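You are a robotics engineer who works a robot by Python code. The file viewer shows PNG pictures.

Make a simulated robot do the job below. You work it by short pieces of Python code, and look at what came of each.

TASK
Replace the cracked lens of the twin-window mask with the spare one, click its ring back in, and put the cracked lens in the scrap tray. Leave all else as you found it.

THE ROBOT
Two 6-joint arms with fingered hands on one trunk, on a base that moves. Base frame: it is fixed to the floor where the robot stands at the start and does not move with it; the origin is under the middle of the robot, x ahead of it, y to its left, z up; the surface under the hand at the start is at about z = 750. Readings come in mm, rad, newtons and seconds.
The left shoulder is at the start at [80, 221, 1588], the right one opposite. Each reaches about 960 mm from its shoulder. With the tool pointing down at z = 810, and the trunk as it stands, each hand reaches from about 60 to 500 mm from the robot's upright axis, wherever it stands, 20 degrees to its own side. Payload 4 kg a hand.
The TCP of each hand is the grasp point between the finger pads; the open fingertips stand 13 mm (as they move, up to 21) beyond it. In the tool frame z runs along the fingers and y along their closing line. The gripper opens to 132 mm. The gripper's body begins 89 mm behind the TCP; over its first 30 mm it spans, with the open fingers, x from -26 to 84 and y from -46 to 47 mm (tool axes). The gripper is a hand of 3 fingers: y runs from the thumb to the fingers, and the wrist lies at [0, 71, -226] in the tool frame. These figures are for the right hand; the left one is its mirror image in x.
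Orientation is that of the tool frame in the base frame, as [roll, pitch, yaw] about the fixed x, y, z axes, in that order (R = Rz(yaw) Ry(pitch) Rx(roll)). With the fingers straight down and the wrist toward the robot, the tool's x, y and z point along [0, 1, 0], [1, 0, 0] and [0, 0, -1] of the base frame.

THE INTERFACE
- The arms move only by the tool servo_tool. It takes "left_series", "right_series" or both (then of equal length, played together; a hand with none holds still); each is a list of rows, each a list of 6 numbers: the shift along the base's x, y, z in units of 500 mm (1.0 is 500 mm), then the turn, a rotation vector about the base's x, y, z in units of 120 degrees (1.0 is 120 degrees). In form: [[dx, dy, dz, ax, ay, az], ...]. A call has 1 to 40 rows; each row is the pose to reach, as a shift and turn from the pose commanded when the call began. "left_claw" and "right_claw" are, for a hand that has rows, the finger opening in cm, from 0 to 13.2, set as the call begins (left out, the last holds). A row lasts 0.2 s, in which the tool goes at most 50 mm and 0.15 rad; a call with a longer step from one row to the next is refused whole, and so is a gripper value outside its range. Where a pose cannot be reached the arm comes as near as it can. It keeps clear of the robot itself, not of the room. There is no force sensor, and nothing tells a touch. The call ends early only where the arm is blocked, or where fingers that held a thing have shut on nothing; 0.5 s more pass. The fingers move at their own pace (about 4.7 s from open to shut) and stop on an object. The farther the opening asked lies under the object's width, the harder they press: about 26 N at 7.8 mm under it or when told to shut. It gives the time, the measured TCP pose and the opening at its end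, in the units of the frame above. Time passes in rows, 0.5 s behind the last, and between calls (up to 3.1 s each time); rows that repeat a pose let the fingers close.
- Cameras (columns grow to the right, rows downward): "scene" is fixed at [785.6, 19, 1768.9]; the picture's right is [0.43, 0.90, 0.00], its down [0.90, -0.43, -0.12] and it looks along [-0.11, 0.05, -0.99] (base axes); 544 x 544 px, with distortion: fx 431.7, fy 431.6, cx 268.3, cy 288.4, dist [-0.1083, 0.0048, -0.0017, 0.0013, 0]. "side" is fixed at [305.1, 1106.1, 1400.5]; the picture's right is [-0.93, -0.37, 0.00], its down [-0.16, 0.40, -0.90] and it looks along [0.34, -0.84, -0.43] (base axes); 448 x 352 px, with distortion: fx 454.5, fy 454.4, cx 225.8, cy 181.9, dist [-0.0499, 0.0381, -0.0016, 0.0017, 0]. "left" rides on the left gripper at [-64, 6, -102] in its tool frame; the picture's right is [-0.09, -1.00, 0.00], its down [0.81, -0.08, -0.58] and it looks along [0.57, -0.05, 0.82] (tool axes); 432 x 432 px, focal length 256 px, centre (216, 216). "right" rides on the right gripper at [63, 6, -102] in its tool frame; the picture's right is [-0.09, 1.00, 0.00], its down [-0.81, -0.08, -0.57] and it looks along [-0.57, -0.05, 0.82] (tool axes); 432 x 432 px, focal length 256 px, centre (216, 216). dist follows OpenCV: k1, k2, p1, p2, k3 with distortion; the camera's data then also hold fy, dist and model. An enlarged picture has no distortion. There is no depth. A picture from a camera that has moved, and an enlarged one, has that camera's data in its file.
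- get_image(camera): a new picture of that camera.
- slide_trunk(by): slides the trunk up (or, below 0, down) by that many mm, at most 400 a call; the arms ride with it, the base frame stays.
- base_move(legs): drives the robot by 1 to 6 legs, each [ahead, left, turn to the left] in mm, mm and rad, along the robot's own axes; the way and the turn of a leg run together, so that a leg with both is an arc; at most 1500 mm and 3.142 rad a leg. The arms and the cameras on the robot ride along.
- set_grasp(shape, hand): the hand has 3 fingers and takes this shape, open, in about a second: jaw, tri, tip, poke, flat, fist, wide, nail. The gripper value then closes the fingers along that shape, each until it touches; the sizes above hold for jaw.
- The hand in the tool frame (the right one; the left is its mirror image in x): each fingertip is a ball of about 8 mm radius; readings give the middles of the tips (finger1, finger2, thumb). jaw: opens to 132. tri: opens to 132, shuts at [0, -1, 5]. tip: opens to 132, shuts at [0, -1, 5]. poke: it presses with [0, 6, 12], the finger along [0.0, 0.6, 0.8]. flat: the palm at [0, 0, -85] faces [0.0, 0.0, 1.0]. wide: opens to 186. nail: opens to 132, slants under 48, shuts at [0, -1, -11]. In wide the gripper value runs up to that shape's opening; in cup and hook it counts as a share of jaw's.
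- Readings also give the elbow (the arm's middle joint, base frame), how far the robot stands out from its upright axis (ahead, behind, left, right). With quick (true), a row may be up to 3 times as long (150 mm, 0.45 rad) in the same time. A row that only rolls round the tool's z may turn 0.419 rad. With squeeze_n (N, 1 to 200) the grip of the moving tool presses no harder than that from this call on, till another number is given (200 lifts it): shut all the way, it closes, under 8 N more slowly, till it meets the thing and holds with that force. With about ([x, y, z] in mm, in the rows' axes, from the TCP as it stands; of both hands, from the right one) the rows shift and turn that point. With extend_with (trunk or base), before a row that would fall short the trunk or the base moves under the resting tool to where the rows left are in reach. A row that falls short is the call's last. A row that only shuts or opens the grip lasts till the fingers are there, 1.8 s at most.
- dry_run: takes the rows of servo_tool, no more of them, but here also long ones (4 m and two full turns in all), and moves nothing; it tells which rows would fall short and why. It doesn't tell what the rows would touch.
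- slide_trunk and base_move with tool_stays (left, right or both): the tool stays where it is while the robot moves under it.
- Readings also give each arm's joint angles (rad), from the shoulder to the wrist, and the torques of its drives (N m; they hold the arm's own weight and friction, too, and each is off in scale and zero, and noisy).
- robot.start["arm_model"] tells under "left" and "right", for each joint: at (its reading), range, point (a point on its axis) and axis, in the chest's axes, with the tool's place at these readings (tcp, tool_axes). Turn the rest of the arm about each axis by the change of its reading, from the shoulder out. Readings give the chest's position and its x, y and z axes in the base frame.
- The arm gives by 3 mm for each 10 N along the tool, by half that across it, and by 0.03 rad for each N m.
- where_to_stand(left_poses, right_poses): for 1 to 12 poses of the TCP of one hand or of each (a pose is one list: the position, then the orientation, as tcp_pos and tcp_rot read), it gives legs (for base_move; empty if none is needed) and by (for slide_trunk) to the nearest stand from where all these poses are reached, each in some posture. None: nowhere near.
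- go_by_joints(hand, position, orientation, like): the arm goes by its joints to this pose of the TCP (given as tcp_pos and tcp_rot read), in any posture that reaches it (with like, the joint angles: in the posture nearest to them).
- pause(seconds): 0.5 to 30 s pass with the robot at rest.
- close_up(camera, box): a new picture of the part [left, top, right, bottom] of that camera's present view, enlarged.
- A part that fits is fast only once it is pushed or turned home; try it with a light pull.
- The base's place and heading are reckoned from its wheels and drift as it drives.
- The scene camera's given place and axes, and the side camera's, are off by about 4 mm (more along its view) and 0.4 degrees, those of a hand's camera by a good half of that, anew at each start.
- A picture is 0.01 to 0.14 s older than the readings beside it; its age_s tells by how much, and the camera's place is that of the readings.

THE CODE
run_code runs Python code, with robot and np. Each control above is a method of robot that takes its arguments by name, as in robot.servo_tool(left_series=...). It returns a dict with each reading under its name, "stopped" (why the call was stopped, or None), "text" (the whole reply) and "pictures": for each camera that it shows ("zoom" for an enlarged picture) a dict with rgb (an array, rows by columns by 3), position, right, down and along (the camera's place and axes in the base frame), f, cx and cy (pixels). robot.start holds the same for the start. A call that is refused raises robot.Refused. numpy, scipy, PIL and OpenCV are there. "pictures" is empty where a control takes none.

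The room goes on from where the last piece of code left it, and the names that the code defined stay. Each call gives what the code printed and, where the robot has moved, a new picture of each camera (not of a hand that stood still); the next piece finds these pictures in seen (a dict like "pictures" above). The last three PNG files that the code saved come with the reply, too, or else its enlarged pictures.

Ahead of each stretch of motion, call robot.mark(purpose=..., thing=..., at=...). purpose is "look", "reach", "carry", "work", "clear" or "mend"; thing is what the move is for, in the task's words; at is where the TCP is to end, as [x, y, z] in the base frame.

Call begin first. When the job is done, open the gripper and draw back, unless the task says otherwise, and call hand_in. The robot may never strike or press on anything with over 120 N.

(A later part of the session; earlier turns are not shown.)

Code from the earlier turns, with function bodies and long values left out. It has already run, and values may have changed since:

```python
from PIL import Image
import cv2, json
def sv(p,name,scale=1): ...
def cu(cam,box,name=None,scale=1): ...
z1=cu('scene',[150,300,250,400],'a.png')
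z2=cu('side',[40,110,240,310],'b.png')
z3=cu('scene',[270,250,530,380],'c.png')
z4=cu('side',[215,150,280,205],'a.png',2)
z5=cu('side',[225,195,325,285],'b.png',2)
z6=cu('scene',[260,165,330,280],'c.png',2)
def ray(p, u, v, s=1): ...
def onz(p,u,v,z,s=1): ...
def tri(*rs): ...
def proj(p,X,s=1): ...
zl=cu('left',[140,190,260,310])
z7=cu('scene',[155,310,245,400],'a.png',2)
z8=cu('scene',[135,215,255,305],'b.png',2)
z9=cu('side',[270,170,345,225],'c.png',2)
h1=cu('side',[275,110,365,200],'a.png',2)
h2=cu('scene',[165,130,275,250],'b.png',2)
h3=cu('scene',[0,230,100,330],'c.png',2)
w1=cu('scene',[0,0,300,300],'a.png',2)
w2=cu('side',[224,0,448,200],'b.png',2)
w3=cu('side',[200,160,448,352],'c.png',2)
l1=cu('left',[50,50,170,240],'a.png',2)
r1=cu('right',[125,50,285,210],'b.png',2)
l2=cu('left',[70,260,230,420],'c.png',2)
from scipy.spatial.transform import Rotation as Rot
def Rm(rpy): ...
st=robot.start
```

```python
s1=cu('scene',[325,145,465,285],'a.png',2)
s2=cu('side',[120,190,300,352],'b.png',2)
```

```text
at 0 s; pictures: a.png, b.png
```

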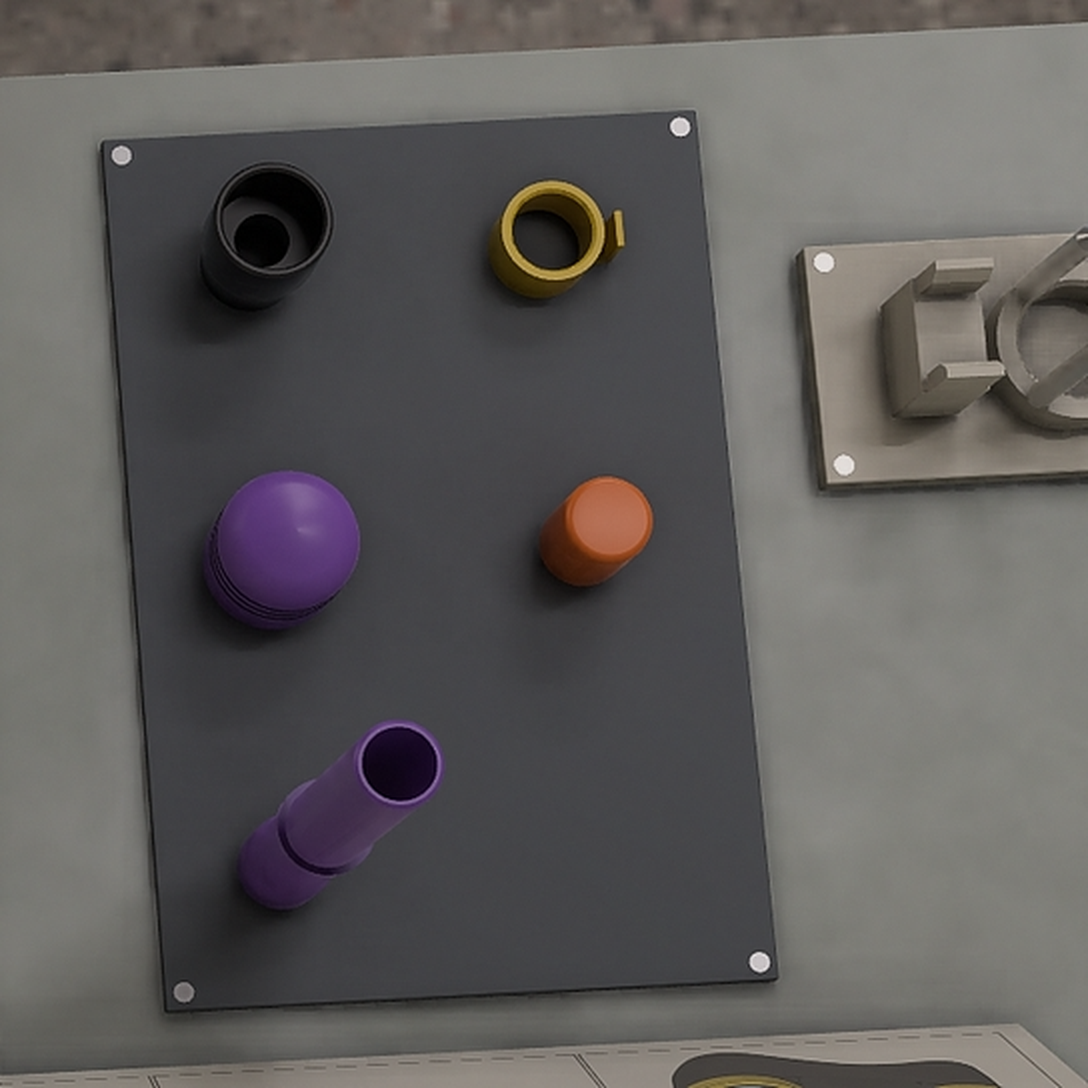

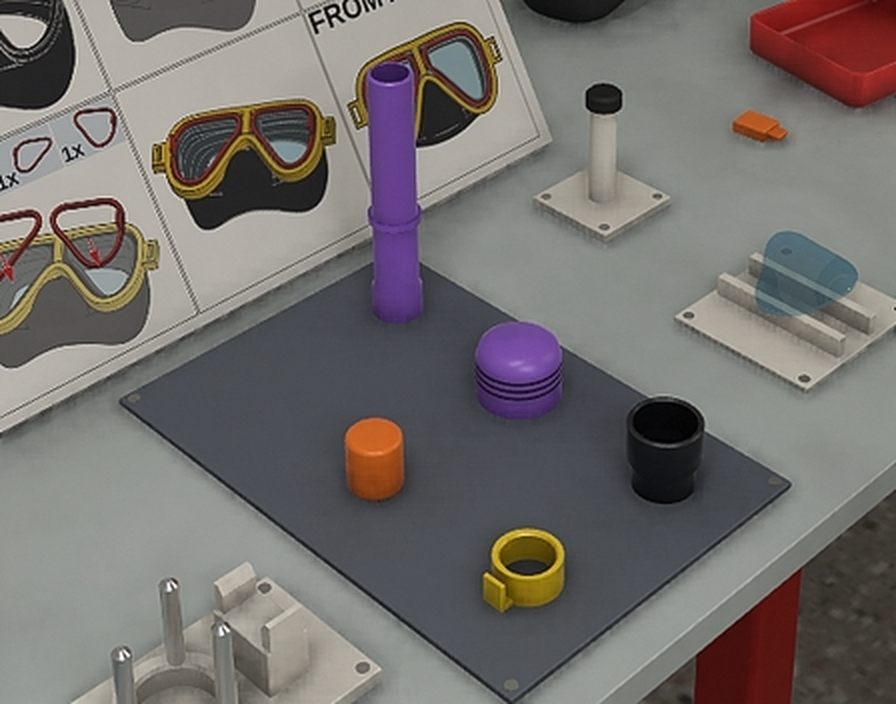

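```python
from scipy.optimize import least_squares
for p in (z1,z3,z6,z7,z8,h2,h3,w1,s1): p['cam']='scene'
for p in (z2,z4,z5,z9,h1,w2,w3,s2): p['cam']='side'
for p in (zl,l1,l2): p['cam']='left'
r1['cam']='right'
def cu(cam,box,name=None,scale=2):
    r=robot.close_up(camera=cam,box=[int(round(b)) for b in box])
    p=dict(r['pictures']['zoom']); p['cam']=cam
    if name: sv(p,name,scale)
    return p
CORR={c:np.zeros(6) for c in ('scene','side','left','right')}
def C(p,corr=None):
    c=(corr or CORR)[p['cam']]
    M=np.c_[p['right'],p['down'],p['along']]
    M2=M@Rot.from_rotvec(c[3:]).as_matrix()
    q=dict(p); q['position']=np.array(p['position'])+M@c[:3]; q['right'],q['down'],q['along']=M2.T
    return q
OBS={
'posttop':[(z6,553,820),(z5,221,128)],
'ps1':[(z6,435,789),(z5,317,316),(l1,383,646)],
'ps2':[(z6,624,778),(z5,221,372),(l1,339,788)],
'ps3':[(z6,636,965),(z5,116,317)],
'rs1':[(z6,359,143),(z5,758,520),(zl,709,366)],
'rs2':[(z6,698,125),(z5,584,647),(zl,482,663)],
'rs3':[(z6,718,426),(z5,374,532),(zl,101,529)],
'rs4':[(z6,376,443),(z5,551,416),(zl,287,190)],
'ds1':[(h3,923,362),(z9,669,19),(r1,154,398)],
'gs1':[(s1,121,155),(s2,774,482),(l2,742,310)],
'gs2':[(s1,680,126),(s2,511,685),(l2,517,571)],
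'gs3':[(s1,759,962),(s2,134,398)],
'js1':[(s1,824,262),(s2,362,667),(l2,348,598)],
'js2':[(s1,843,465),(s2,264,587),(l2,164,556)],
'blk':[(s1,274,217),(s2,665,420),(l2,557,457)],
'yel':[(s1,552,229),(s2,528,552),(l2,456,529)],
'tube':[(s1,399,763),(s2,390,73)],
'or1':[(z8,897,555),(z9,117,568),(l1,402,88)],
'or2':[(z8,957,458),(z9,158,628),(l1,510,241)],
'slot':[(h3,780,579),(r1,435,668)],
'tabc1':[(z1,101,261),(z4,634,150)],'tabc2':[(z1,101,298),(z4,587,133)],
'tabg1':[(z1,446,244),(z4,247,316)],'tabg2':[(z1,448,281),(z4,201,295)],
'bk1':[(z7,1046,393),(z4,194,392)],'bk2':[(z7,1052,521),(z4,123,360)],
'crack':[(z7,307,521),(z4,530,208)],
}
KNOWN=[(np.array([563.7,63.54,895.08]),h1,186,541,0.8),(np.array([414.39,50.86,895.72]),h1,642,600,0.8),(np.array([410.7,-310.59,895.67]),h1,792,232,0.8),
 (np.array([563.58,38.84,894.68]),h2,668,955,0.8),(np.array([563.7,63.54,895.08]),h2,759,913,0.8),(np.array([410.7,-310.59,895.67]),h3,591,169,0.8)]
LEVEL=[['ps1','ps2','ps3','rs1','rs2','rs3','rs4'],['gs1','gs2','gs3']]
def bundle():
    names=list(OBS);cams=list(CORR)
    X0=[tri(*[ray(C(p),u,v,2) for p,u,v in OBS[n]])[0] for n in names]
    x0=np.r_[np.concatenate([CORR[c] for c in cams]),np.ravel(X0)]
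    def unpack(x): return {c:x[6*i:6*i+6] for i,c in enumerate(cams)},dict(zip(names,x[6*len(cams):].reshape(-1,3)))
    def f(x):
        co,X=unpack(x);r=[]
        for c in cams:
            k=1 if c in('scene','side') else 0.55
            r+=list(co[c]/(k*np.array([3,3,6,.006,.006,.006])))
        for n in names:
            for p,u,v in OBS[n]:
                o,d=ray(C(p,co),u,v,2); r+=list(np.cross(X[n]-o,d)/0.35)
        for P,p,u,v,s in KNOWN:
            o,d=ray(C(p,co),u,v,2); r+=list(np.cross(P-o,d)/s)
        for L in LEVEL:
            z=np.array([X[n][2] for n in L]); r+=list((z-z.mean())/0.2)
        return np.array(r)
    s=least_squares(f,x0,loss='soft_l1',x_scale='jac')
    co,X=unpack(s.x); CORR.update(co)
    for c in cams: print(c,co[c][:3],np.degrees(co[c][3:]))
    for n in names: print(n,tri(*[ray(C(p),u,v,2) for p,u,v in OBS[n]]))
    for P,p,u,v,s in KNOWN:
        o,d=ray(C(p),u,v,2); print(np.linalg.norm(np.cross(P-o,d)).round(2),end=' ')
    return X
PT=bundle()
```

```text
scene [-44.68  44.99  84.38] [3.18 2.29 0.59]
side [ 0.81 14.01 65.91] [0.64 0.51 0.16]
left [-0.89  2.87  9.72] [-0.66  0.41  0.3 ]
right [  5.96 -33.21 -18.36] [0.09 0.05 0.14]
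posttop (array([631.3, 144.6, 834.3]), [0.9, 0.9])
ps1 (array([599.8, 137.5, 769.4]), [1.0, 0.5, 0.6])
ps2 (array([617.1, 178.8, 769.3]), [0.7, 0.1, 0.6])
ps3 (array([658.6, 160.4, 769.1]), [0.1, 0.1])
rs1 (array([448.6, 193.3, 767.2]), [0.5, 0.5, 0.2])
rs2 (array([480.3, 269.7, 767.2]), [0.2, 0.1, 0.1])
rs3 (array([549.7, 239.1, 767.1]), [0.3, 0.1, 0.3])
rs4 (array([517.8, 163. , 767.5]), [0.8, 0.8, 0.1])
ds1 (array([ 474.2, -248.2,  822.2]), [15.2, 33.8, 18.6])
gs1 (array([473.9, 350.4, 767.8]), [1.1, 1.0, 0.1])
gs2 (array([540.4, 511.4, 769.3]), [0.9, 0.4, 0.8])
gs3 (array([781.3, 402.7, 765.5]), [0.8, 0.8])
js1 (array([599. , 527.6, 772.5]), [0.6, 0.3, 0.6])
js2 (array([657.8, 500.7, 771.7]), [0.2, 0.2, 0.2])
blk (array([522.2, 368.1, 802. ]), [0.6, 0.6, 0.4])
yel (array([556.3, 451.5, 783.1]), [0.4, 0.5, 0.0])
tube (array([697.5, 279.9, 900.9]), [0.0, 0.0])
or1 (array([577.3,  26.3, 771.6]), [2.5, 2.0, 0.7])
or2 (array([561.9,  49.4, 771.9]), [2.6, 2.1, 0.7])
slot (array([ 485.4, -298.5,  814.4]), [0.4, 0.4])
tabc1 (array([ 664.9, -156. ,  847.6]), [18.7, 18.7])
tabc2 (array([ 674. , -157. ,  850.7]), [21.4, 21.4])
tabg1 (array([709.3, -89.4, 830.1]), [43.9, 43.9])
tabg2 (array([718.2, -90.3, 833.8]), [46.3, 46.3])
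bk1 (array([748.2, -35.1, 819.1]), [0.8, 0.8])
bk2 (array([768. , -43.3, 820.1]), [0.4, 0.4])
crack (array([ 711.3, -154.2,  821.9]), [2.9, 2.9])
8.74 1.96 0.59 0.22 3.17 34.15
at 0 s; pictures: none, as the robot has not moved
```

```python
for n in ('tabc1','tabc2','tabg1','tabg2'):
    p,u,v=OBS[n][0]; OBS[n][0]=(p,2*u+.5,2*v+.5)
OBS['ds1']=[(h3,923,362),(r1,154,398)]
OBS['ds2']=[(z9,669,19),(r1,718,569)]
for c in CORR: CORR[c]=np.zeros(6)
PT=bundle()
```

```text
scene [-2.71  2.09  4.44] [-0.42 -0.09  0.21]
side [-2.19 -3.45 -0.02] [-0.37 -0.14 -0.1 ]
left [ 0.12 -0.13  0.68] [-0.02  0.08  0.08]
right [ 0.6  -0.31  1.01] [0.01 0.03 0.01]
posttop (array([640.6, 151.7, 829. ]), [0.0, 0.0])
ps1 (array([609.2, 138.9, 756.2]), [0.1, 0.1, 0.0])
ps2 (array([627.6, 183.2, 756.5]), [0.2, 0.1, 0.2])
ps3 (array([671.8, 164.8, 756. ]), [0.1, 0.1])
rs1 (array([447.3, 195.7, 755.1]), [0.2, 0.0, 0.2])
rs2 (array([481.1, 276.7, 755.1]), [0.1, 0.1, 0.1])
rs3 (array([555. , 245.9, 754.8]), [0.1, 0.0, 0.1])
rs4 (array([521.1, 164.8, 754.9]), [0.1, 0.1, 0.0])
ds1 (array([ 428.2, -310. ,  754.8]), [0.0, 0.0])
gs1 (array([474.3, 361.2, 755.5]), [0.4, 0.3, 0.4])
gs2 (array([544.9, 530.6, 755.6]), [0.1, 0.3, 0.2])
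gs3 (array([801.6, 423.5, 754.2]), [0.1, 0.1])
js1 (array([607.1, 549.1, 759.3]), [0.1, 0.1, 0.1])
js2 (array([669.8, 522.6, 759.1]), [0.0, 0.0, 0.1])
blk (array([525.1, 381.7, 792.7]), [0.6, 0.5, 0.6])
yel (array([561.6, 468.9, 771.5]), [0.2, 0.2, 0.2])
tube (array([707.9, 300.2, 904.4]), [0.0, 0.0])
or1 (array([585.6,  18.9, 757. ]), [0.2, 0.1, 0.2])
or2 (array([568.8,  43.8, 757.8]), [0.5, 0.3, 0.3])
slot (array([ 474.5, -347.2,  793.5]), [0.0, 0.0])
tabc1 (array([ 710.4, -195.1,  816.7]), [0.3, 0.3])
tabc2 (array([ 724.4, -201. ,  816.8]), [0.2, 0.2])
tabg1 (array([765.1, -65.2, 816.6]), [0.4, 0.4])
tabg2 (array([779.1, -70.7, 817.4]), [0.3, 0.3])
bk1 (array([769.6, -44.1, 805.1]), [0.1, 0.1])
bk2 (array([791.5, -53.1, 805.6]), [0.2, 0.2])
crack (array([ 731.5, -178.2,  804.1]), [0.3, 0.3])
ds2 (array([ 525.9, -350. ,  755.2]), [0.0, 0.0])
1.52 0.58 0.77 1.25 0.1 0.75
at 0 s; pictures: none, as the robot has not moved
```

```python
TH=np.radians(-22.7)
A=np.array([np.cos(TH),np.sin(TH),0]);L=np.array([-np.sin(TH),np.cos(TH),0]);U=np.array([0,0,1.])
def B(a,l,z): return a*A+l*L+z*U
def toB(P): P=np.array(P); return np.stack([P@A,P@L,P@U],-1)
for n in PT: print(n,toB(PT[n]))
def rect(p,a0,l0,z,half=50,res=10,grid=10,name=None,halfl=None):
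    # top view: up = +a, left = +l
    halfl=halfl or half
    aa=a0+half-(np.arange(int(2*half*res))+.5)/res; ll=l0+halfl-(np.arange(int(2*halfl*res))+.5)/res
    LL,AA=np.meshgrid(ll,aa)
    X=AA[...,None]*A+LL[...,None]*L+z*U
    uv=proj(C(p),X.reshape(-1,3)).reshape(*AA.shape,2).astype(np.float32)
    im=cv2.remap(np.asarray(p['rgb']).astype(np.uint8),uv[...,0],uv[...,1],cv2.INTER_CUBIC)
    raw=im.copy()
    if grid:
        ov=im.copy()
        for a in np.arange(np.ceil((a0-half)/grid)*grid,a0+half,grid):
            y=int(round((a0+half-a)*res)); cv2.line(ov,(0,y),(im.shape[1],y),(255,255,255),1)
        for l in np.arange(np.ceil((l0-halfl)/grid)*grid,l0+halfl,grid):
            x=int(round((l0+halfl-l)*res)); cv2.line(ov,(x,0),(x,im.shape[0]),(255,255,255),1)
        im=cv2.addWeighted(im,.75,ov,.25,0)
        for a in np.arange(np.ceil((a0-half)/grid)*grid,a0+half,grid):
            y=int(round((a0+half-a)*res)); cv2.putText(im,'%d'%a,(2,y-2),0,.4,(0,255,0),1)
        for l in np.arange(np.ceil((l0-halfl)/grid)*grid,l0+halfl,grid):
            x=int(round((l0+halfl-l)*res)); cv2.putText(im,'%d'%l,(x+2,12),0,.4,(0,255,0),1)
    if name: Image.fromarray(im).save(name)
    return raw,im
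_=rect(z7,730,165,807,55,7,10,'a.png',95)
_=rect(z4,730,165,807,55,7,10,'b.png',95)
i1=rect(z6,380,390,768,45,5)[1];i2=rect(z5,380,390,768,45,5)[1];i3=rect(zl,380,390,768,45,5)[1]
Image.fromarray(np.hstack([i1,i2,i3])).save('c.png')
```

```text
posttop [532.39 387.15 828.96]
ps1 [508.46 363.27 755.66]
ps2 [508.32 411.31 755.78]
ps3 [556.19 411.24 755.56]
rs1 [337.15 353.11 755.38]
rs2 [337.1  440.94 755.36]
rs3 [417.19 440.96 755.26]
rs4 [417.19 353.09 755.32]
ds1 [ 514.66 -120.78  754.81]
gs1 [298.16 516.25 755.29]
gs2 [297.94 699.8  755.36]
gs3 [575.97 700.02 755.09]
js1 [348.17 740.8  759.31]
js2 [416.2  740.57 759.08]
blk [337.04 554.87 792.96]
yel [337.13 649.26 771.55]
tube [537.27 550.13 904.44]
or1 [532.97 243.42 757.01]
or2 [507.8  259.84 757.85]
slot [ 571.68 -137.17  793.51]
tabc1 [730.62  94.14 816.72]
tabc2 [745.9   94.1  816.82]
tabg1 [730.94 235.12 816.67]
tabg2 [745.99 235.41 817.37]
bk1 [726.99 256.35 805.15]
bk2 [750.67 256.48 805.62]
crack [743.6  117.91 804.05]
ds2 [ 620.23 -119.97  755.23]
at 0 s; pictures: a.png, b.png, c.png
```

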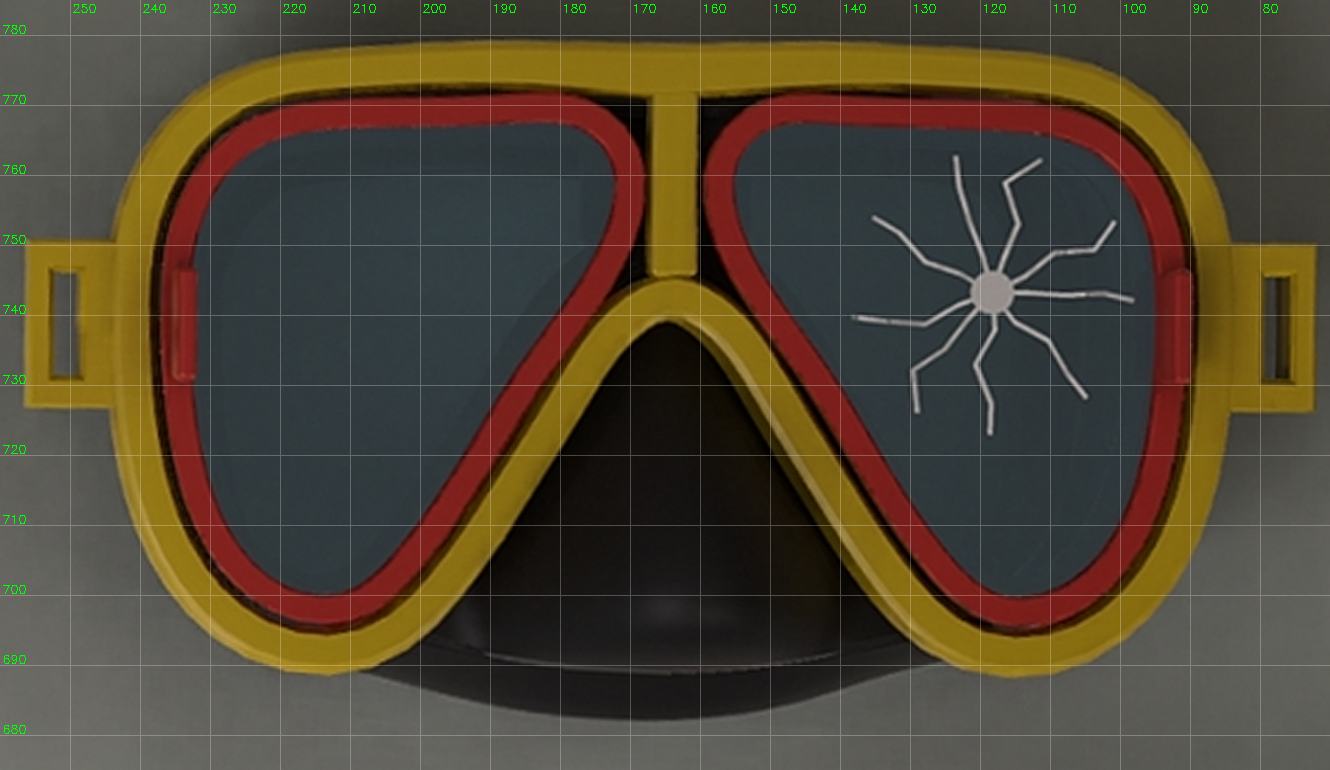

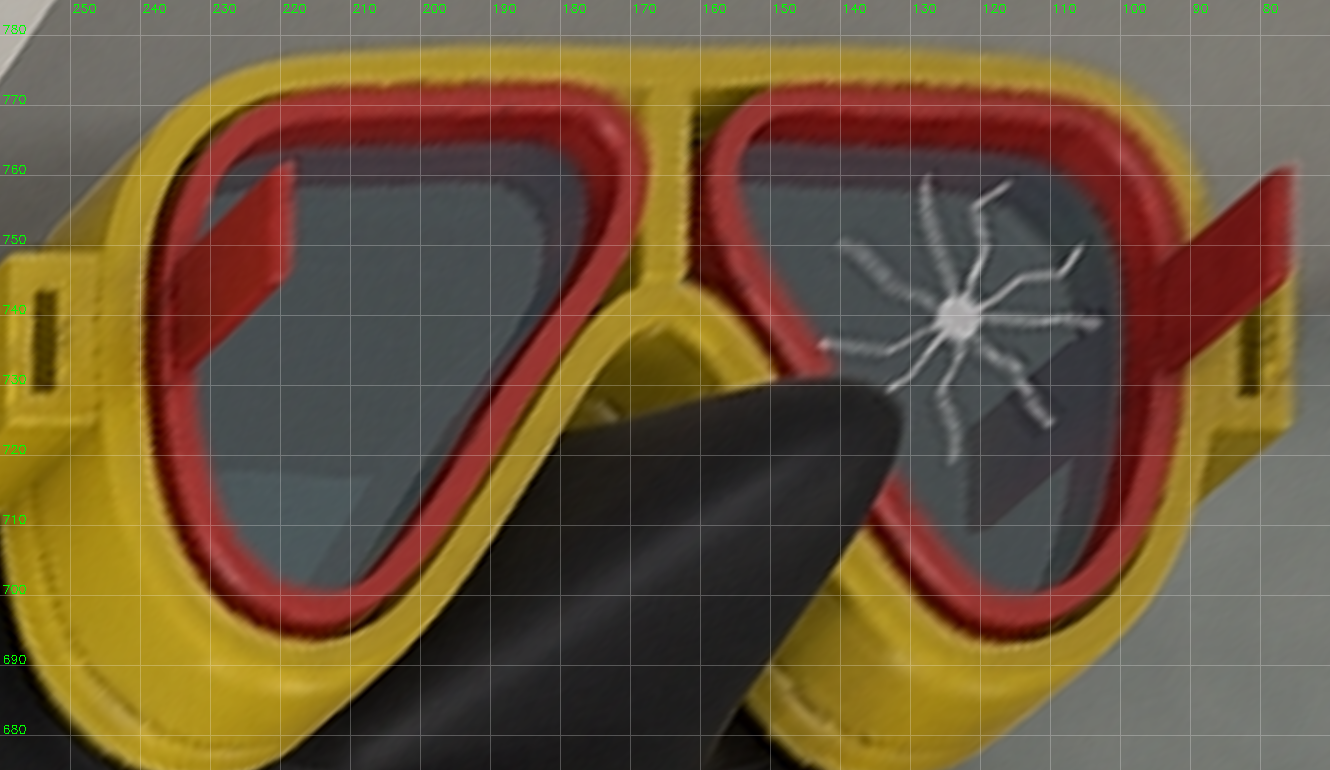

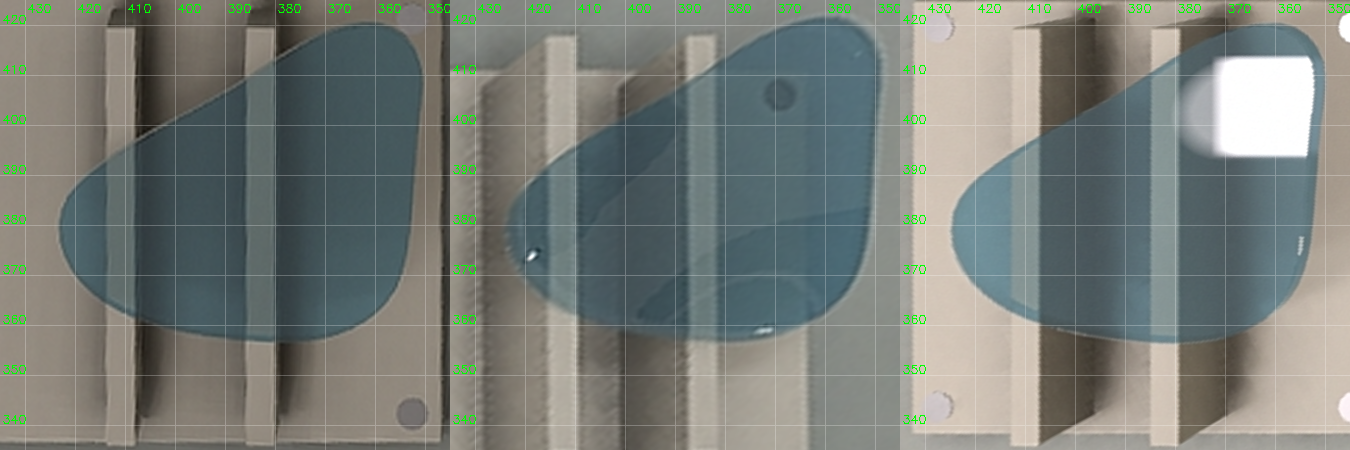

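```python
def T2(*obs): 
    x,e=tri(*[ray(C(p),u,v,s) for p,u,v,s in obs]); return toB(x).round(1),e
def Z(p,u,v,z,s=2): return toB(onz(C(p),u,v,z,s)).round(1)
print('snorkel board top-left',T2((w1,243,765,2),(w2,596,386,2)),'bottom',Z(w1,425,677,750))
print('mask board top right',T2((z3,50,350,1),(z2,321,20,1)),'top left',T2((z3,533,323,1),(z2,66,96,1)),'bottom',Z(z3,28,212,750,1),Z(z3,385,194,750,1))
print('bench edge',Z(w1,300,640,750),Z(w1,1000,605,750),'far edge',Z(z7,500,935,750))
for zz in (150,250): print('column',Z(w1,540,580,zz),Z(w1,745,485,zz),'base',Z(w1,428,530,zz),Z(w1,720,353,zz),Z(w1,462,630,zz), Z(w3,665,690,zz),Z(w3,750,624,zz))
print('leg right',Z(w3,838,530,0),'wall',Z(w1,163,400,0),'box',Z(w1,930,250,0),Z(w1,930,250,300))
o,d=ray(C(w3),285,650,2)
for a in (300,320,340): print('leg left',toB(o+d*(a-o@A)/(d@A)))
print('tray',T2((z8,660,385,2),(z9,415,468,2)),[Z(z8,*q,778) for q in [(185,338),(672,385),(630,795),(130,745)]])
print('ball',T2((s1,290,540,2),(s2,518,345,2)))
print('nose',T2((z1,275,165,1),(z4,540,236,2)))
AM=robot.start['arm_model']
IDX=[0,1,3,4,5,6]
def rodr(ax,t):
    K=np.array([[0,-ax[2],ax[1]],[ax[2],0,-ax[0]],[-ax[1],ax[0],0]]);return np.eye(3)+np.sin(t)*K+(1-np.cos(t))*K@K
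MD={h:dict(at=np.array(AM[h]['at']),pt=np.array(AM[h]['point']),ax=np.array([np.array(a)/(np.linalg.norm(a) or 1) for a in AM[h]['axis']]),tcp=np.array(AM[h]['tcp']),R=np.array(AM[h]['tool_axes']).T,rg=np.array(AM[h]['range'])) for h in AM}
def fk(h,q):
    m=MD[h];R=np.eye(3);t=np.zeros(3);pts=[];axs=[]
    for k,i in enumerate(IDX):
        pts.append(R@m['pt'][i]+t);axs.append(R@m['ax'][i])
        Ri=rodr(m['ax'][i],q[k]-m['at'][i]); t=R@(m['pt'][i]-Ri@m['pt'][i])+t; R=R@Ri
    return R@m['tcp']+t,R@m['R'],np.array(pts),np.array(axs)
def ik(h,P,R,q0,n=60):
    q=np.array(q0,float)
    for it in range(n):
        p,r,pts,axs=fk(h,q)
        e=np.r_[(P-p)/300,Rot.from_matrix(R@r.T).as_rotvec()]
        if np.linalg.norm(e)<1e-4: break
        J=np.r_[np.cross(axs,p-pts).T/300,axs.T]
        dq=J.T@np.linalg.solve(J@J.T+1e-3*np.eye(6),e)
        q+=dq*min(1,0.4/np.abs(dq).max())
    return q,np.linalg.norm(e)
def ori(head,tilt=0,tdir=0):
    # head: heading of tool y from bench A (deg, ccw); tilt: hand body leans toward heading tdir
    h=np.radians(head);y=np.cos(h)*A+np.sin(h)*L;z=-U;R=np.c_[np.cross(y,z),y,z]
    t=np.radians(tdir);d=np.cos(t)*A+np.sin(t)*L
    return rodr(np.cross(U,d),np.radians(tilt))@R
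def solve(h,P,R,stand):
    a,l,hd,zc=stand;Rc=rodr(U,TH+np.radians(hd));c=B(a,l,zc)+Rc@[5,0,0]
    Pl=Rc.T@(P-c);Rl=Rc.T@R;m=MD[h];out=[]
    w=Pl+Rl@[0,71,-226];yaw=np.arctan2(w[1]-m['pt'][0][1],w[0]-75)*(1 if h=='left' else -1)
    for j7 in (-2,0,2):
        q,e=ik(h,Pl,Rl,[yaw,.5,.9,0,-1.3,j7])
        if e<1e-3:
            if q[4]>0: q[3]+=np.pi;q[4]*=-1;q[5]+=np.pi
            q=(q+np.pi)%(2*np.pi)-np.pi
            mg=np.min(np.minimum(q-m['rg'][IDX,0],m['rg'][IDX,1]-q))
            return q,round(mg,2),toB(fk(h,q)[2]@Rc.T+c)[[2,4]].round(0).tolist()
    return None
print(solve('left',np.array(st['left_tcp_pos']),Rm(st['left_tcp_rot']),(0,0,22.7,1588)))
```

```text
snorkel board top-left (array([ 454. ,  -76.8, 1015.5]), [1.1, 1.1]) bottom [300.5 -79.6 750. ]
mask board top right (array([ 751.4,  360.7, 1012.3]), [0.3, 0.3]) top left (array([ 749.9,  778.3, 1013.6]), [0.5, 0.5]) bottom [600.2 359.5 750. ] [600.9 784.1 750. ]
bench edge [ 266.6 -173.5  750. ] [267.  354.7 750. ] far edge [826.5 141.7 750. ]
column [ -61.1 -175.4  150. ] [-168.7   75.3  150. ] base [-131.7 -309.8  150. ] [-341.4   50.3  150. ] [  -3.2 -270.   150. ] [ 293.2 -109.4  150. ] [ 273.1 -255.6  150. ]
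column [ -12.8 -144.8  250. ] [-113.7   90.4  250. ] base [ -79.  -270.9  250. ] [-275.7   66.9  250. ] [  41.5 -233.5  250. ] [258.4  -9.8 250. ] [ 239.9 -144.4  250. ]
leg right [ 316.2 -656.5    0. ] wall [-412.6 -721.3    0. ] box [-573.6  314.1    0. ] [-353.8  314.8  300. ]
leg left [300.   525.87 651.79]
leg left [320.   498.2  617.84]
leg left [340.   470.52 583.88]
tray (array([489.5, 185.6, 778.5]), [0.8, 0.8]) [array([469.7,  61.3, 778. ]), array([488.9, 188.1, 778. ]), array([596.1, 173.4, 778. ]), array([576.3,  44.7, 778. ])]
ball (array([438.5, 554.2, 783.6]), [0.2, 0.2])
nose (array([696. , 168.7, 827.6]), [0.3, 0.3])
(array([-0.34,  0.44,  0.82,  0.23, -1.92,  0.35]), np.float64(0.08), [[183.0, 246.0, 1266.0], [497.0, 263.0, 1126.0]])
at 0 s; pictures: none, as the robot has not moved
```

```python
poses={
'L mask y-A':('left',B(734,213,806),ori(180,15,90)),
'L mask y-A t0':('left',B(734,213,806),ori(180)),
'L mask y+A t35':('left',B(734,213,806),ori(0,35,90)),
'L post y-A':('left',B(526,479,812),ori(180,0,90)),
'L post y-A 25':('left',B(488,468,812),ori(205,15,115)),
'L post up y-A 25':('left',B(488,468,900),ori(205,15,115)),
'L post y+A 30':('left',B(481,464,812),ori(30,35,120)),
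'L rest +L':('left',B(379,387,773),ori(90)),
'L rest -L':('left',B(379,387,773),ori(-90)),
'L ins -A':('left',B(734,114,820),ori(180)),
'L ins +A':('left',B(734,114,820),ori(0)),
'R tab -L':('right',B(738,94,820),ori(-90)),
'R tab +L':('right',B(738,94,820),ori(90)),
'R post -56+25':('right',B(532,387,836),ori(-31)),
'R post -90':('right',B(532,387,836),ori(-90)),
'R post 205':('right',B(532,387,836),ori(205)),
'R post 180':('right',B(532,387,836),ori(180)),
'R tray 180':('right',B(532,117,770),ori(180)),
'R tray -135':('right',B(532,117,770),ori(-135)),
'R rest +L':('right',B(379,387,773),ori(90)),
'R rest -L':('right',B(379,387,773),ori(-90)),
'R ins -A':('right',B(734,114,820),ori(180)),
'R ins +A':('right',B(734,114,820),ori(0)),
}
for stand in [(0,0,22.7,1300),(150,190,0,1500),(230,190,0,1530),(200,100,10,1500)]:
    print('STAND',stand)
    for n,(h,P,R) in poses.items(): print('  ',n,solve(h,P,R,stand))
```

```text
, 1157.0], [663.0, 213.0, 1032.0]])
   L mask y+A t35 None
   L post y-A (array([ 0.29, -0.36,  1.75,  0.28, -0.74,  2.7 ]), np.float64(0.3), [[139.0, 384.0, 1136.0], [455.0, 479.0, 1038.0]])
   L post y-A 25 (array([ 0.44, -0.47,  1.8 ,  0.34, -0.64,  3.03]), np.float64(-0.03), [[107.0, 353.0, 1149.0], [399.0, 491.0, 1030.0]])
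   L post up y-A 25 (array([ 0.44, -0.53,  2.09,  0.27, -0.87,  3.13]), np.float64(-0.13), [[90.0, 345.0, 1157.0], [399.0, 491.0, 1118.0]])
   L post y+A 30 (array([ 0.68, -0.11,  1.41,  0.4 , -2.11, -0.33]), np.float64(-0.1), [[229.0, 410.0, 1123.0], [478.0, 611.0, 997.0]])
   L rest +L (array([ 0.3 , -0.52,  1.72,  0.66, -1.48,  1.11]), np.float64(0.53), [[86.0, 366.0, 1155.0], [379.0, 458.0, 999.0]])
   L rest -L (array([-0.58, -0.47,  1.7 , -0.57, -1.65, -0.92]), np.float64(0.36), [[119.0, 485.0, 1148.0], [379.0, 316.0, 999.0]])
   L ins -A (array([-0.6 ,  0.49,  0.75, -0.57, -0.73, -2.21]), np.float64(0.72), [[406.0, 292.0, 1189.0], [663.0, 114.0, 1046.0]])
   L ins +A None
   R tab -L (array([-0.11,  0.43,  0.86,  0.73, -1.29,  1.47]), np.float64(0.71), [[421.0, -10.0, 1176.0], [738.0, 23.0, 1046.0]])
   R tab +L (array([-0.37,  0.59,  0.58, -0.64, -1.49, -1.05]), np.float64(0.52), [[457.0, 57.0, 1211.0], [738.0, 165.0, 1046.0]])
   R post -56+25 (array([-0.81,  0.47,  0.85,  0.68, -1.52,  1.25]), np.float64(0.49), [[371.0, 117.0, 1183.0], [593.0, 351.0, 1062.0]])
   R post -90 (array([-0.86,  0.24,  1.2 ,  0.55, -0.95,  2.22]), np.float64(0.79), [[313.0, 64.0, 1145.0], [532.0, 316.0, 1062.0]])
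   R post 205 (array([-1.02,  0.22,  1.22, -0.47, -0.89, -2.36]), np.float64(0.64), [[294.0, 72.0, 1143.0], [468.0, 357.0, 1062.0]])
   R post 180 (array([-1.07,  0.29,  1.12, -0.67, -1.13, -1.87]), np.float64(0.8), [[301.0, 96.0, 1152.0], [461.0, 387.0, 1062.0]])
   R tray 180 (array([-0.57, -0.22,  1.51, -0.53, -0.75, -2.28]), np.float64(0.72), [[193.0, -55.0, 1126.0], [461.0, 117.0, 996.0]])
   R tray -135 (array([-0.37, -0.23,  1.52,  0.43, -0.68,  2.48]), np.float64(0.52), [[185.0, -48.0, 1127.0], [482.0, 67.0, 996.0]])
   R rest +L (array([-1.28,  0.57,  0.46, -0.19, -1.71, -0.25]), np.float64(0.3), [[299.0, 195.0, 1206.0], [379.0, 458.0, 999.0]])
   R rest -L (array([-1.17,  0.05,  1.24,  0.41, -0.68,  2.5 ]), np.float64(0.5), [[254.0, 23.0, 1128.0], [379.0, 316.0, 999.0]])
   R ins -A (array([-0.32,  0.24,  1.15, -0.31, -0.74, -2.66]), np.float64(0.34), [[351.0, 10.0, 1146.0], [663.0, 114.0, 1046.0]])
   R ins +A None
STAND (230, 190, 0, 1530)
   L mask y-A (array([-0.38,  0.06,  1.21, -0.1 , -0.55, -2.6 ]), np.float64(0.4), [[369.0, 389.0, 1159.0], [663.0, 271.0, 1024.0]])
   L mask y-A t0 (array([-0.51,  0.13,  1.16, -0.5 , -0.72, -2.34]), np.float64(0.66), [[386.0, 369.0, 1163.0], [663.0, 213.0, 1032.0]])
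   L mask y+A t35 None
   L post y-A (array([ 0.44, -0.52,  1.75,  0.47, -0.64,  2.41]), np.float64(0.59), [[174.0, 347.0, 1185.0], [455.0, 479.0, 1038.0]])
   L post y-A 25 (array([ 0.74, -0.6 ,  1.77,  0.69, -0.64,  2.48]), np.float64(0.52), [[178.0, 290.0, 1200.0], [399.0, 491.0, 1030.0]])
   L post up y-A 25 (array([ 0.74, -0.7 ,  2.08,  0.54, -0.82,  2.68]), np.float64(0.33), [[155.0, 270.0, 1218.0], [399.0, 491.0, 1118.0]])
   L post y+A 30 (array([ 0.88, -0.22,  1.42,  0.21, -2.07, -0.57]), np.float64(-0.06), [[283.0, 377.0, 1156.0], [478.0, 611.0, 997.0]])
   L rest +L (array([ 0.6 , -0.64,  1.67,  0.56, -1.49,  0.79]), np.float64(0.51), [[153.0, 302.0, 1206.0], [379.0, 458.0, 999.0]])
   L rest -L (array([-0.96, -0.56,  1.64, -0.38, -1.68, -0.54]), np.float64(0.33), [[215.0, 549.0, 1192.0], [379.0, 316.0, 999.0]])
   L ins -A (array([-0.7 ,  0.29,  0.97, -0.61, -0.8 , -2.11]), np.float64(0.89), [[422.0, 318.0, 1183.0], [663.0, 114.0, 1046.0]])
   L ins +A None
   R tab -L (array([-0.12,  0.19,  1.12,  0.73, -1.29,  1.5 ]), np.float64(0.71), [[420.0, -16.0, 1170.0], [738.0, 23.0, 1046.0]])
   R tab +L (array([-0.43,  0.32,  0.93, -0.62, -1.59, -1.05]), np.float64(0.42), [[453.0, 35.0, 1187.0], [738.0, 165.0, 1046.0]])
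   R post -56+25 (array([-0.94,  0.31,  1.  ,  0.71, -1.43,  1.33]), np.float64(0.57), [[402.0, 93.0, 1186.0], [593.0, 351.0, 1062.0]])
   R post -90 (array([-1.  ,  0.12,  1.27,  0.49, -0.83,  2.35]), np.float64(0.66), [[355.0, 39.0, 1163.0], [532.0, 316.0, 1062.0]])
   R post 205 (array([-1.19,  0.14,  1.24, -0.58, -0.92, -2.14]), np.float64(0.68), [[345.0, 53.0, 1164.0], [468.0, 357.0, 1062.0]])
   R post 180 (array([-1.23,  0.22,  1.14, -0.71, -1.18, -1.69]), np.float64(0.64), [[351.0, 80.0, 1172.0], [461.0, 387.0, 1062.0]])
   R tray 180 (array([-0.78, -0.34,  1.51, -0.71, -0.77, -1.94]), np.float64(0.81), [[248.0, -93.0, 1164.0], [461.0, 117.0, 996.0]])
   R tray -135 (array([-0.52, -0.38,  1.53,  0.36, -0.51,  2.62]), np.float64(0.38), [[223.0, -81.0, 1168.0], [482.0, 67.0, 996.0]])
   R rest +L None
   R rest -L (array([-1.38,  0.02,  1.18,  0.25, -0.53,  2.78]), np.float64(0.22), [[321.0, 16.0, 1157.0], [379.0, 316.0, 999.0]])
   R ins -A (array([-0.39,  0.04,  1.3 , -0.37, -0.73, -2.55]), np.float64(0.45), [[362.0, -9.0, 1158.0], [663.0, 114.0, 1046.0]])
   R ins +A (array([-0.28,  0.52,  0.61,  0.19, -1.81,  0.26]), np.float64(0.2), [[523.0, 32.0, 1225.0], [805.0, 114.0, 1046.0]])
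STAND (200, 100, 10, 1500)
   L mask y-A (array([-0.32,  0.17,  1.17,  0.18, -0.62, -3.01]), np.float64(-0.01), [[342.0, 318.0, 1137.0], [663.0, 271.0, 1024.0]])
   L mask y-A t0 (array([-0.45,  0.2 ,  1.16, -0.28, -0.7 , -2.71]), np.float64(0.29), [[349.0, 302.0, 1140.0], [663.0, 213.0, 1032.0]])
   L mask y+A t35 None
   L post y-A (array([ 0.43, -0.29,  1.7 ,  0.5 , -0.87,  2.32]), np.float64(0.68), [[182.0, 291.0, 1130.0], [455.0, 479.0, 1038.0]])
   L post y-A 25 (array([ 0.62, -0.38,  1.74,  0.59, -0.83,  2.6 ]), np.float64(0.4), [[169.0, 259.0, 1138.0], [399.0, 491.0, 1030.0]])
   L post up y-A 25 (array([ 0.61, -0.42,  2.03,  0.49, -1.04,  2.76]), np.float64(0.25), [[157.0, 247.0, 1143.0], [399.0, 491.0, 1118.0]])
   L post y+A 30 (array([ 0.7 ,  0.02,  1.27,  0.23, -2.16, -0.53]), np.float64(-0.15), [[272.0, 368.0, 1126.0], [478.0, 611.0, 997.0]])
   L rest +L (array([ 0.57, -0.44,  1.68,  0.5 , -1.74,  0.79]), np.float64(0.27), [[149.0, 247.0, 1145.0], [379.0, 458.0, 999.0]])
   L rest -L (array([-0.29, -0.55,  1.74, -0.71, -1.35, -1.23]), np.float64(0.6), [[78.0, 352.0, 1161.0], [379.0, 316.0, 999.0]])
   L ins -A (array([-0.65,  0.3 ,  1.06, -0.44, -0.77, -2.44]), np.float64(0.56), [[373.0, 264.0, 1154.0], [663.0, 114.0, 1046.0]])
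   L ins +A None
   R tab -L (array([-0.12,  0.19,  1.22,  0.7 , -1.26,  1.69]), np.float64(0.75), [[421.0, -72.0, 1139.0], [738.0, 23.0, 1046.0]])
   R tab +L (array([-0.39,  0.38,  0.93, -0.58, -1.72, -0.97]), np.float64(0.29), [[467.0, -8.0, 1167.0], [738.0, 165.0, 1046.0]])
   R post -56+25 (array([-0.85,  0.49,  0.82,  0.72, -1.37,  1.4 ]), np.float64(0.63), [[427.0, 77.0, 1187.0], [593.0, 351.0, 1062.0]])
   R post -90 (array([-0.93,  0.27,  1.15,  0.41, -0.82,  2.48]), np.float64(0.52), [[381.0, 20.0, 1150.0], [532.0, 316.0, 1062.0]])
   R post 205 (array([-1.08,  0.32,  1.09, -0.6 , -0.98, -2.09]), np.float64(0.78), [[366.0, 42.0, 1156.0], [468.0, 357.0, 1062.0]])
   R post 180 (array([-1.11,  0.41,  0.95, -0.71, -1.23, -1.65]), np.float64(0.75), [[370.0, 74.0, 1172.0], [461.0, 387.0, 1062.0]])
   R tray 180 (array([-0.82, -0.25,  1.54, -0.7 , -0.99, -1.84]), np.float64(0.9), [[288.0, -149.0, 1128.0], [461.0, 117.0, 996.0]])
   R tray -135 (array([-0.63, -0.32,  1.59, -0.02, -0.58, -3.11]), np.float64(-0.11), [[263.0, -160.0, 1132.0], [482.0, 67.0, 996.0]])
   R rest +L None
   R rest -L (array([-1.25,  0.19,  1.07,  0.17, -0.57,  2.89]), np.float64(0.11), [[334.0, 6.0, 1140.0], [379.0, 316.0, 999.0]])
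   R ins -A (array([-0.39,  0.1 ,  1.33, -0.46, -0.87, -2.38]), np.float64(0.62), [[381.0, -63.0, 1131.0], [663.0, 114.0, 1046.0]])
   R ins +A (array([-0.24,  0.53,  0.69,  0.28, -1.87,  0.41]), np.float64(0.14), [[523.0, -11.0, 1198.0], [805.0, 114.0, 1046.0]])
at 0 s; pictures: none, as the robot has not moved
```

```python
poses={
'L start':('left',np.array(st['left_tcp_pos']),Rm(st['left_tcp_rot'])),
'L pre':('left',B(660,195,890),ori(125,28,135)),
'L apex':('left',B(743,164,820),ori(125,28,135)),
'L park':('left',B(330,650,950),ori(125,10,135)),
'R tab hi':('right',B(738,94,880),ori(90)),
'R tab':('right',B(738,94,820),ori(90)),
'R ring down':('right',B(738,-16,765),ori(90)),
'R mask':('right',B(734,114,806),ori(180)),
'R post up':('right',B(527,380,905),ori(195)),
'R post':('right',B(527,380,810),ori(195)),
'R tray':('right',B(532,117,766),ori(84)),
'R rest':('right',B(379,387,773),ori(90)),
'R rest up':('right',B(379,387,810),ori(90)),
}
def segd(P,a,b):
    a=np.array(a);b=np.array(b);t=np.clip((P-a)@(b-a)/((b-a)@(b-a)),0,1);return np.linalg.norm(a+t*(b-a)-P)
for stand in [(150,140,22.7,1588),(150,140,22.7,1480),(165,165,8,1490)]:
    print('STAND',stand)
    for n,(h,P,R) in poses.items():
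        s=solve(h,P,R,stand); print('  ',n,s, round(segd(np.array([454,-77,1015.]),*s[2])) if s else '')
for q in [(340,600),(400,540),(500,460),(600,380)]: print(Z(w3,*q,0),Z(w3,*q,250))
```

```text
STAND (150, 140, 22.7, 1588)
   L start (array([-0.7 ,  0.01,  1.41,  0.47, -1.95,  0.76]), np.float64(0.05), [[180.0, 363.0, 1214.0], [497.0, 263.0, 1126.0]]) 360
   L pre (array([-0.53,  0.21,  0.94,  1.45, -0.71,  1.28]), np.float64(0.9), [[256.0, 361.0, 1230.0], [550.0, 322.0, 1057.0]]) 412
   L apex None 
   L park (array([ 0.85,  0.  ,  1.52,  0.76, -1.99,  1.08]), np.float64(0.02), [[152.0, 413.0, 1213.0], [262.0, 735.0, 1160.0]]) 609
   R tab hi (array([-0.03,  0.33,  0.93, -0.62, -1.59, -1.05]), np.float64(0.41), [[452.0, 34.0, 1246.0], [738.0, 165.0, 1106.0]]) 251
   R tab (array([-0.03,  0.54,  0.36, -0.65, -1.3 , -0.83]), np.float64(0.32), [[516.0, 63.0, 1288.0], [738.0, 165.0, 1046.0]]) 293
   R ring down None 
   R mask (array([ 0.  ,  0.16,  0.92, -0.55, -0.49, -2.34]), np.float64(0.66), [[400.0, 6.0, 1225.0], [663.0, 114.0, 1032.0]]) 190
   R post up (array([-0.81,  0.14,  1.27, -0.64, -1.06, -1.97]), np.float64(0.95), [[341.0, 51.0, 1222.0], [459.0, 362.0, 1131.0]]) 268
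   R post (array([-0.81,  0.29,  0.75, -0.83, -0.78, -1.66]), np.float64(0.72), [[361.0, 103.0, 1240.0], [459.0, 362.0, 1036.0]]) 302
   R tray (array([-0.37,  0.05,  0.92, -0.43, -1.54, -0.56]), np.float64(0.46), [[351.0, 7.0, 1216.0], [539.0, 187.0, 992.0]]) 194
   R rest None 
   R rest up None 
STAND (150, 140, 22.7, 1480)
   L start (array([-0.7 , -0.02,  1.76,  0.56, -2.23,  0.94]), np.float64(-0.23), [[170.0, 367.0, 1105.0], [497.0, 263.0, 1126.0]]) 360
   L pre (array([-0.53,  0.1 ,  1.42,  1.08, -0.83,  1.79]), np.float64(1.14), [[213.0, 366.0, 1111.0], [550.0, 322.0, 1057.0]]) 411
   L apex (array([-0.57,  0.48,  0.65,  1.49, -0.67,  1.26]), np.float64(0.61), [[344.0, 341.0, 1166.0], [633.0, 291.0, 987.0]]) 395
   L park (array([ 0.85,  0.  ,  1.84,  0.89, -2.2 ,  1.35]), np.float64(-0.19), [[153.0, 413.0, 1105.0], [262.0, 735.0, 1160.0]]) 582
   R tab hi (array([-0.03,  0.24,  1.38, -0.66, -1.88, -1.27]), np.float64(0.12), [[426.0, 22.0, 1126.0], [738.0, 165.0, 1106.0]]) 151
   R tab (array([-0.03,  0.27,  1.16, -0.63, -1.73, -1.15]), np.float64(0.27), [[435.0, 26.0, 1130.0], [738.0, 165.0, 1046.0]]) 156
   R ring down (array([ 0.2 ,  0.22,  1.06, -0.69, -1.48, -1.24]), np.float64(0.53), [[427.0, -8.0, 1123.0], [738.0, 55.0, 991.0]]) 120
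   R mask (array([ 0.  ,  0.02,  1.44, -0.34, -0.83, -2.6 ]), np.float64(0.4), [[353.0, -14.0, 1107.0], [663.0, 114.0, 1032.0]]) 122
   R post up (array([-0.81,  0.1 ,  1.63, -0.57, -1.33, -2.17]), np.float64(0.68), [[337.0, 40.0, 1112.0], [459.0, 362.0, 1131.0]]) 192
   R post (array([-0.81,  0.13,  1.33, -0.63, -1.09, -2.  ]), np.float64(0.92), [[340.0, 48.0, 1113.0], [459.0, 362.0, 1036.0]]) 196
   R tray (array([-0.37, -0.12,  1.47, -0.45, -1.89, -0.73]), np.float64(0.12), [[304.0, -37.0, 1104.0], [539.0, 187.0, 992.0]]) 144
   R rest (array([-1.04,  0.42,  0.8 , -0.09, -1.91, -0.14]), np.float64(0.1), [[336.0, 153.0, 1153.0], [379.0, 458.0, 999.0]]) 293
   R rest up (array([-1.04,  0.36,  1.01, -0.1 , -2.06, -0.15]), np.float64(-0.05), [[333.0, 134.0, 1143.0], [379.0, 458.0, 1036.0]]) 275
STAND (165, 165, 8, 1490)
   L start (array([-0.58, -0.19,  1.9 ,  0.6 , -2.14,  1.05]), np.float64(-0.13), [[186.0, 410.0, 1115.0], [497.0, 263.0, 1126.0]]) 360
   L pre (array([-0.36, -0.09,  1.6 ,  1.05, -0.75,  1.84]), np.float64(0.96), [[219.0, 395.0, 1113.0], [550.0, 322.0, 1057.0]]) 413
   L apex (array([-0.39,  0.22,  1.02,  1.36, -0.62,  1.45]), np.float64(0.98), [[331.0, 367.0, 1133.0], [633.0, 291.0, 987.0]]) 401
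   L park (array([ 1.29, -0.1 ,  1.91,  0.83, -2.33,  1.17]), np.float64(-0.32), [[215.0, 397.0, 1113.0], [262.0, 735.0, 1160.0]]) 540
   R tab hi (array([-0.28,  0.35,  1.19, -0.65, -1.82, -1.23]), np.float64(0.19), [[427.0, 26.0, 1152.0], [738.0, 165.0, 1106.0]]) 174
   R tab (array([-0.28,  0.4 ,  0.94, -0.63, -1.65, -1.1 ]), np.float64(0.36), [[442.0, 33.0, 1161.0], [738.0, 165.0, 1046.0]]) 182
   R ring down (array([-0.07,  0.36,  0.82, -0.69, -1.4 , -1.17]), np.float64(0.6), [[442.0, -7.0, 1154.0], [738.0, 55.0, 991.0]]) 143
   R mask (array([-0.24,  0.13,  1.28, -0.35, -0.78, -2.59]), np.float64(0.41), [[356.0, -10.0, 1124.0], [663.0, 114.0, 1032.0]]) 132
   R post up (array([-1.01,  0.16,  1.53, -0.55, -1.25, -2.2 ]), np.float64(0.75), [[317.0, 48.0, 1127.0], [459.0, 362.0, 1131.0]]) 217
   R post (array([-1.01,  0.2 ,  1.2 , -0.62, -1.01, -2.02]), np.float64(0.86), [[322.0, 60.0, 1131.0], [459.0, 362.0, 1036.0]]) 223
   R tray (array([-0.58, -0.03,  1.34, -0.47, -1.84, -0.75]), np.float64(0.17), [[297.0, -24.0, 1115.0], [539.0, 187.0, 992.0]]) 157
   R rest (array([-1.23,  0.52,  0.59, -0.13, -1.8 , -0.19]), np.float64(0.21), [[320.0, 174.0, 1185.0], [379.0, 458.0, 999.0]]) 331
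   R rest up (array([-1.23,  0.43,  0.86, -0.14, -1.98, -0.21]), np.float64(0.03), [[315.0, 146.0, 1166.0], [379.0, 458.0, 1036.0]]) 303
[ 687.4 -114.1    0. ] [539.6 109.1 250. ]
[ 697.4 -250.7    0. ] [547.7  -3.2 250. ]
[ 693.3 -473.7    0. ] [ 544.4 -186.5  250. ]
[ 688.6 -729.5    0. ] [ 540.5 -396.8  250. ]
at 0 s; pictures: none, as the robot has not moved
```

```python
o,d=ray(C(w3),325,650,2); print('leg corner',toB(o+d*(310-o@A)/(d@A)), Z(w3,848,537,0))
def show(r,hands=('left','right')):
    global last
    last=r
    print('stopped:',r['stopped'],'t',r['clock'],'base',r.get('robot x, y, heading'),'chest',r.get('chest position'))
    for h in hands:
        if h+'_tcp_pos' not in r: continue
        R=Rm(r[h+'_tcp_rot']);y=toB(R[:,1])
        print(h,'B',toB(r[h+'_tcp_pos']),'head %.1f'%np.degrees(np.arctan2(y[1],y[0])),'z',toB(R[:,2]).round(3).tolist(),'w',r[h+'_gripper_width'],r[h+'_shape'],r[h+'_fingertips'])
        print('   q',r[h+'_joint angles'],'tq',r[h+'_joint torques'])
tgt=B(165,165,0)[:2]; th=np.radians(-10.7)
v=rodr(U,-th/2)[:2,:2]@tgt
print(v)
robot.mark(purpose='reach',thing='twin-window mask',at=[636,-307,900])
r=robot.base_move(legs=[[float(v[0]),float(v[1]),float(th)]],tool_stays='left')
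show(r); print(r['text'])
```

```text
leg corner [310.   467.77 603.24] [ 302.  -652.5    0. ]
[206.7  108.29]
stopped: None t 5.1 base [212.9, 89.6, -0.182] chest [215.0, 86.8, 1587.5]
left B [426.32 236.33 900.9 ] head 22.6 z [-0.004, 0.001, -1.0] w 131.8 jaw [[-12.2, 74.2, 5.4], [12.5, 74.3, 5.0], [-0.3, -75.0, 4.6]]
   q [-0.635, -0.12, 0.0, 1.555, 0.518, -1.911, 0.873] tq [0.77, 4.86, 0.53, 6.7, 0.41, -0.4, 0.02]
right B [701.18 -39.03 900.3 ] head 12.1 z [-0.002, 0.001, -1.0] w 131.9 jaw [[12.0, 74.3, 4.5], [-11.6, 73.7, 4.7], [0.6, -75.4, 4.3]]
   q [0.19, 0.339, 0.0, 0.988, -0.134, -2.012, -0.204] tq [0.88, 14.04, 0.57, 5.96, -0.25, -0.62, -0.12]
clock: 5.1
left_tcp_pos: [484.5, 53.5, 900.9]
left_tcp_rot: [-3.138, -0.003, 1.569]
left_gripper_width: 131.8
left_shape: jaw
left_fingertips: [[-12.2, 74.2, 5.4], [12.5, 74.3, 5.0], [-0.3, -75.0, 4.6]]
left_joint angles: [-0.635, -0.12, 0.0, 1.555, 0.518, -1.911, 0.873]
left_joint torques: [0.77, 4.86, 0.53, 6.7, 0.41, -0.4, 0.02]
left_elbow: [325.2, 295.7, 1210.9]
right_tcp_pos: [631.8, -306.6, 900.3]
right_tcp_rot: [-3.14, -0.001, 1.385]
right_gripper_width: 131.9
right_shape: jaw
right_fingertips: [[12.0, 74.3, 4.5], [-11.6, 73.7, 4.7], [0.6, -75.4, 4.3]]
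right_joint angles: [0.19, 0.339, 0.0, 0.988, -0.134, -2.012, -0.204]
right_joint torques: [0.88, 14.04, 0.57, 5.96, -0.25, -0.62, -0.12]
right_elbow: [399.9, -201.6, 1246.5]
trunk travel left (down, up): [-840.0, 0.0]
robot x, y, heading: [212.9, 89.6, -0.182]
stands out: [617.0, 290.0, 320.0, 358.0]
chest position: [215.0, 86.8, 1587.5]
chest axes: [[0.9831, -0.1833, -0.0022], [0.1833, 0.9831, 0.0004], [0.002, -0.0008, 1.0]]
at 5 s; pictures: scene, right, left, side
```

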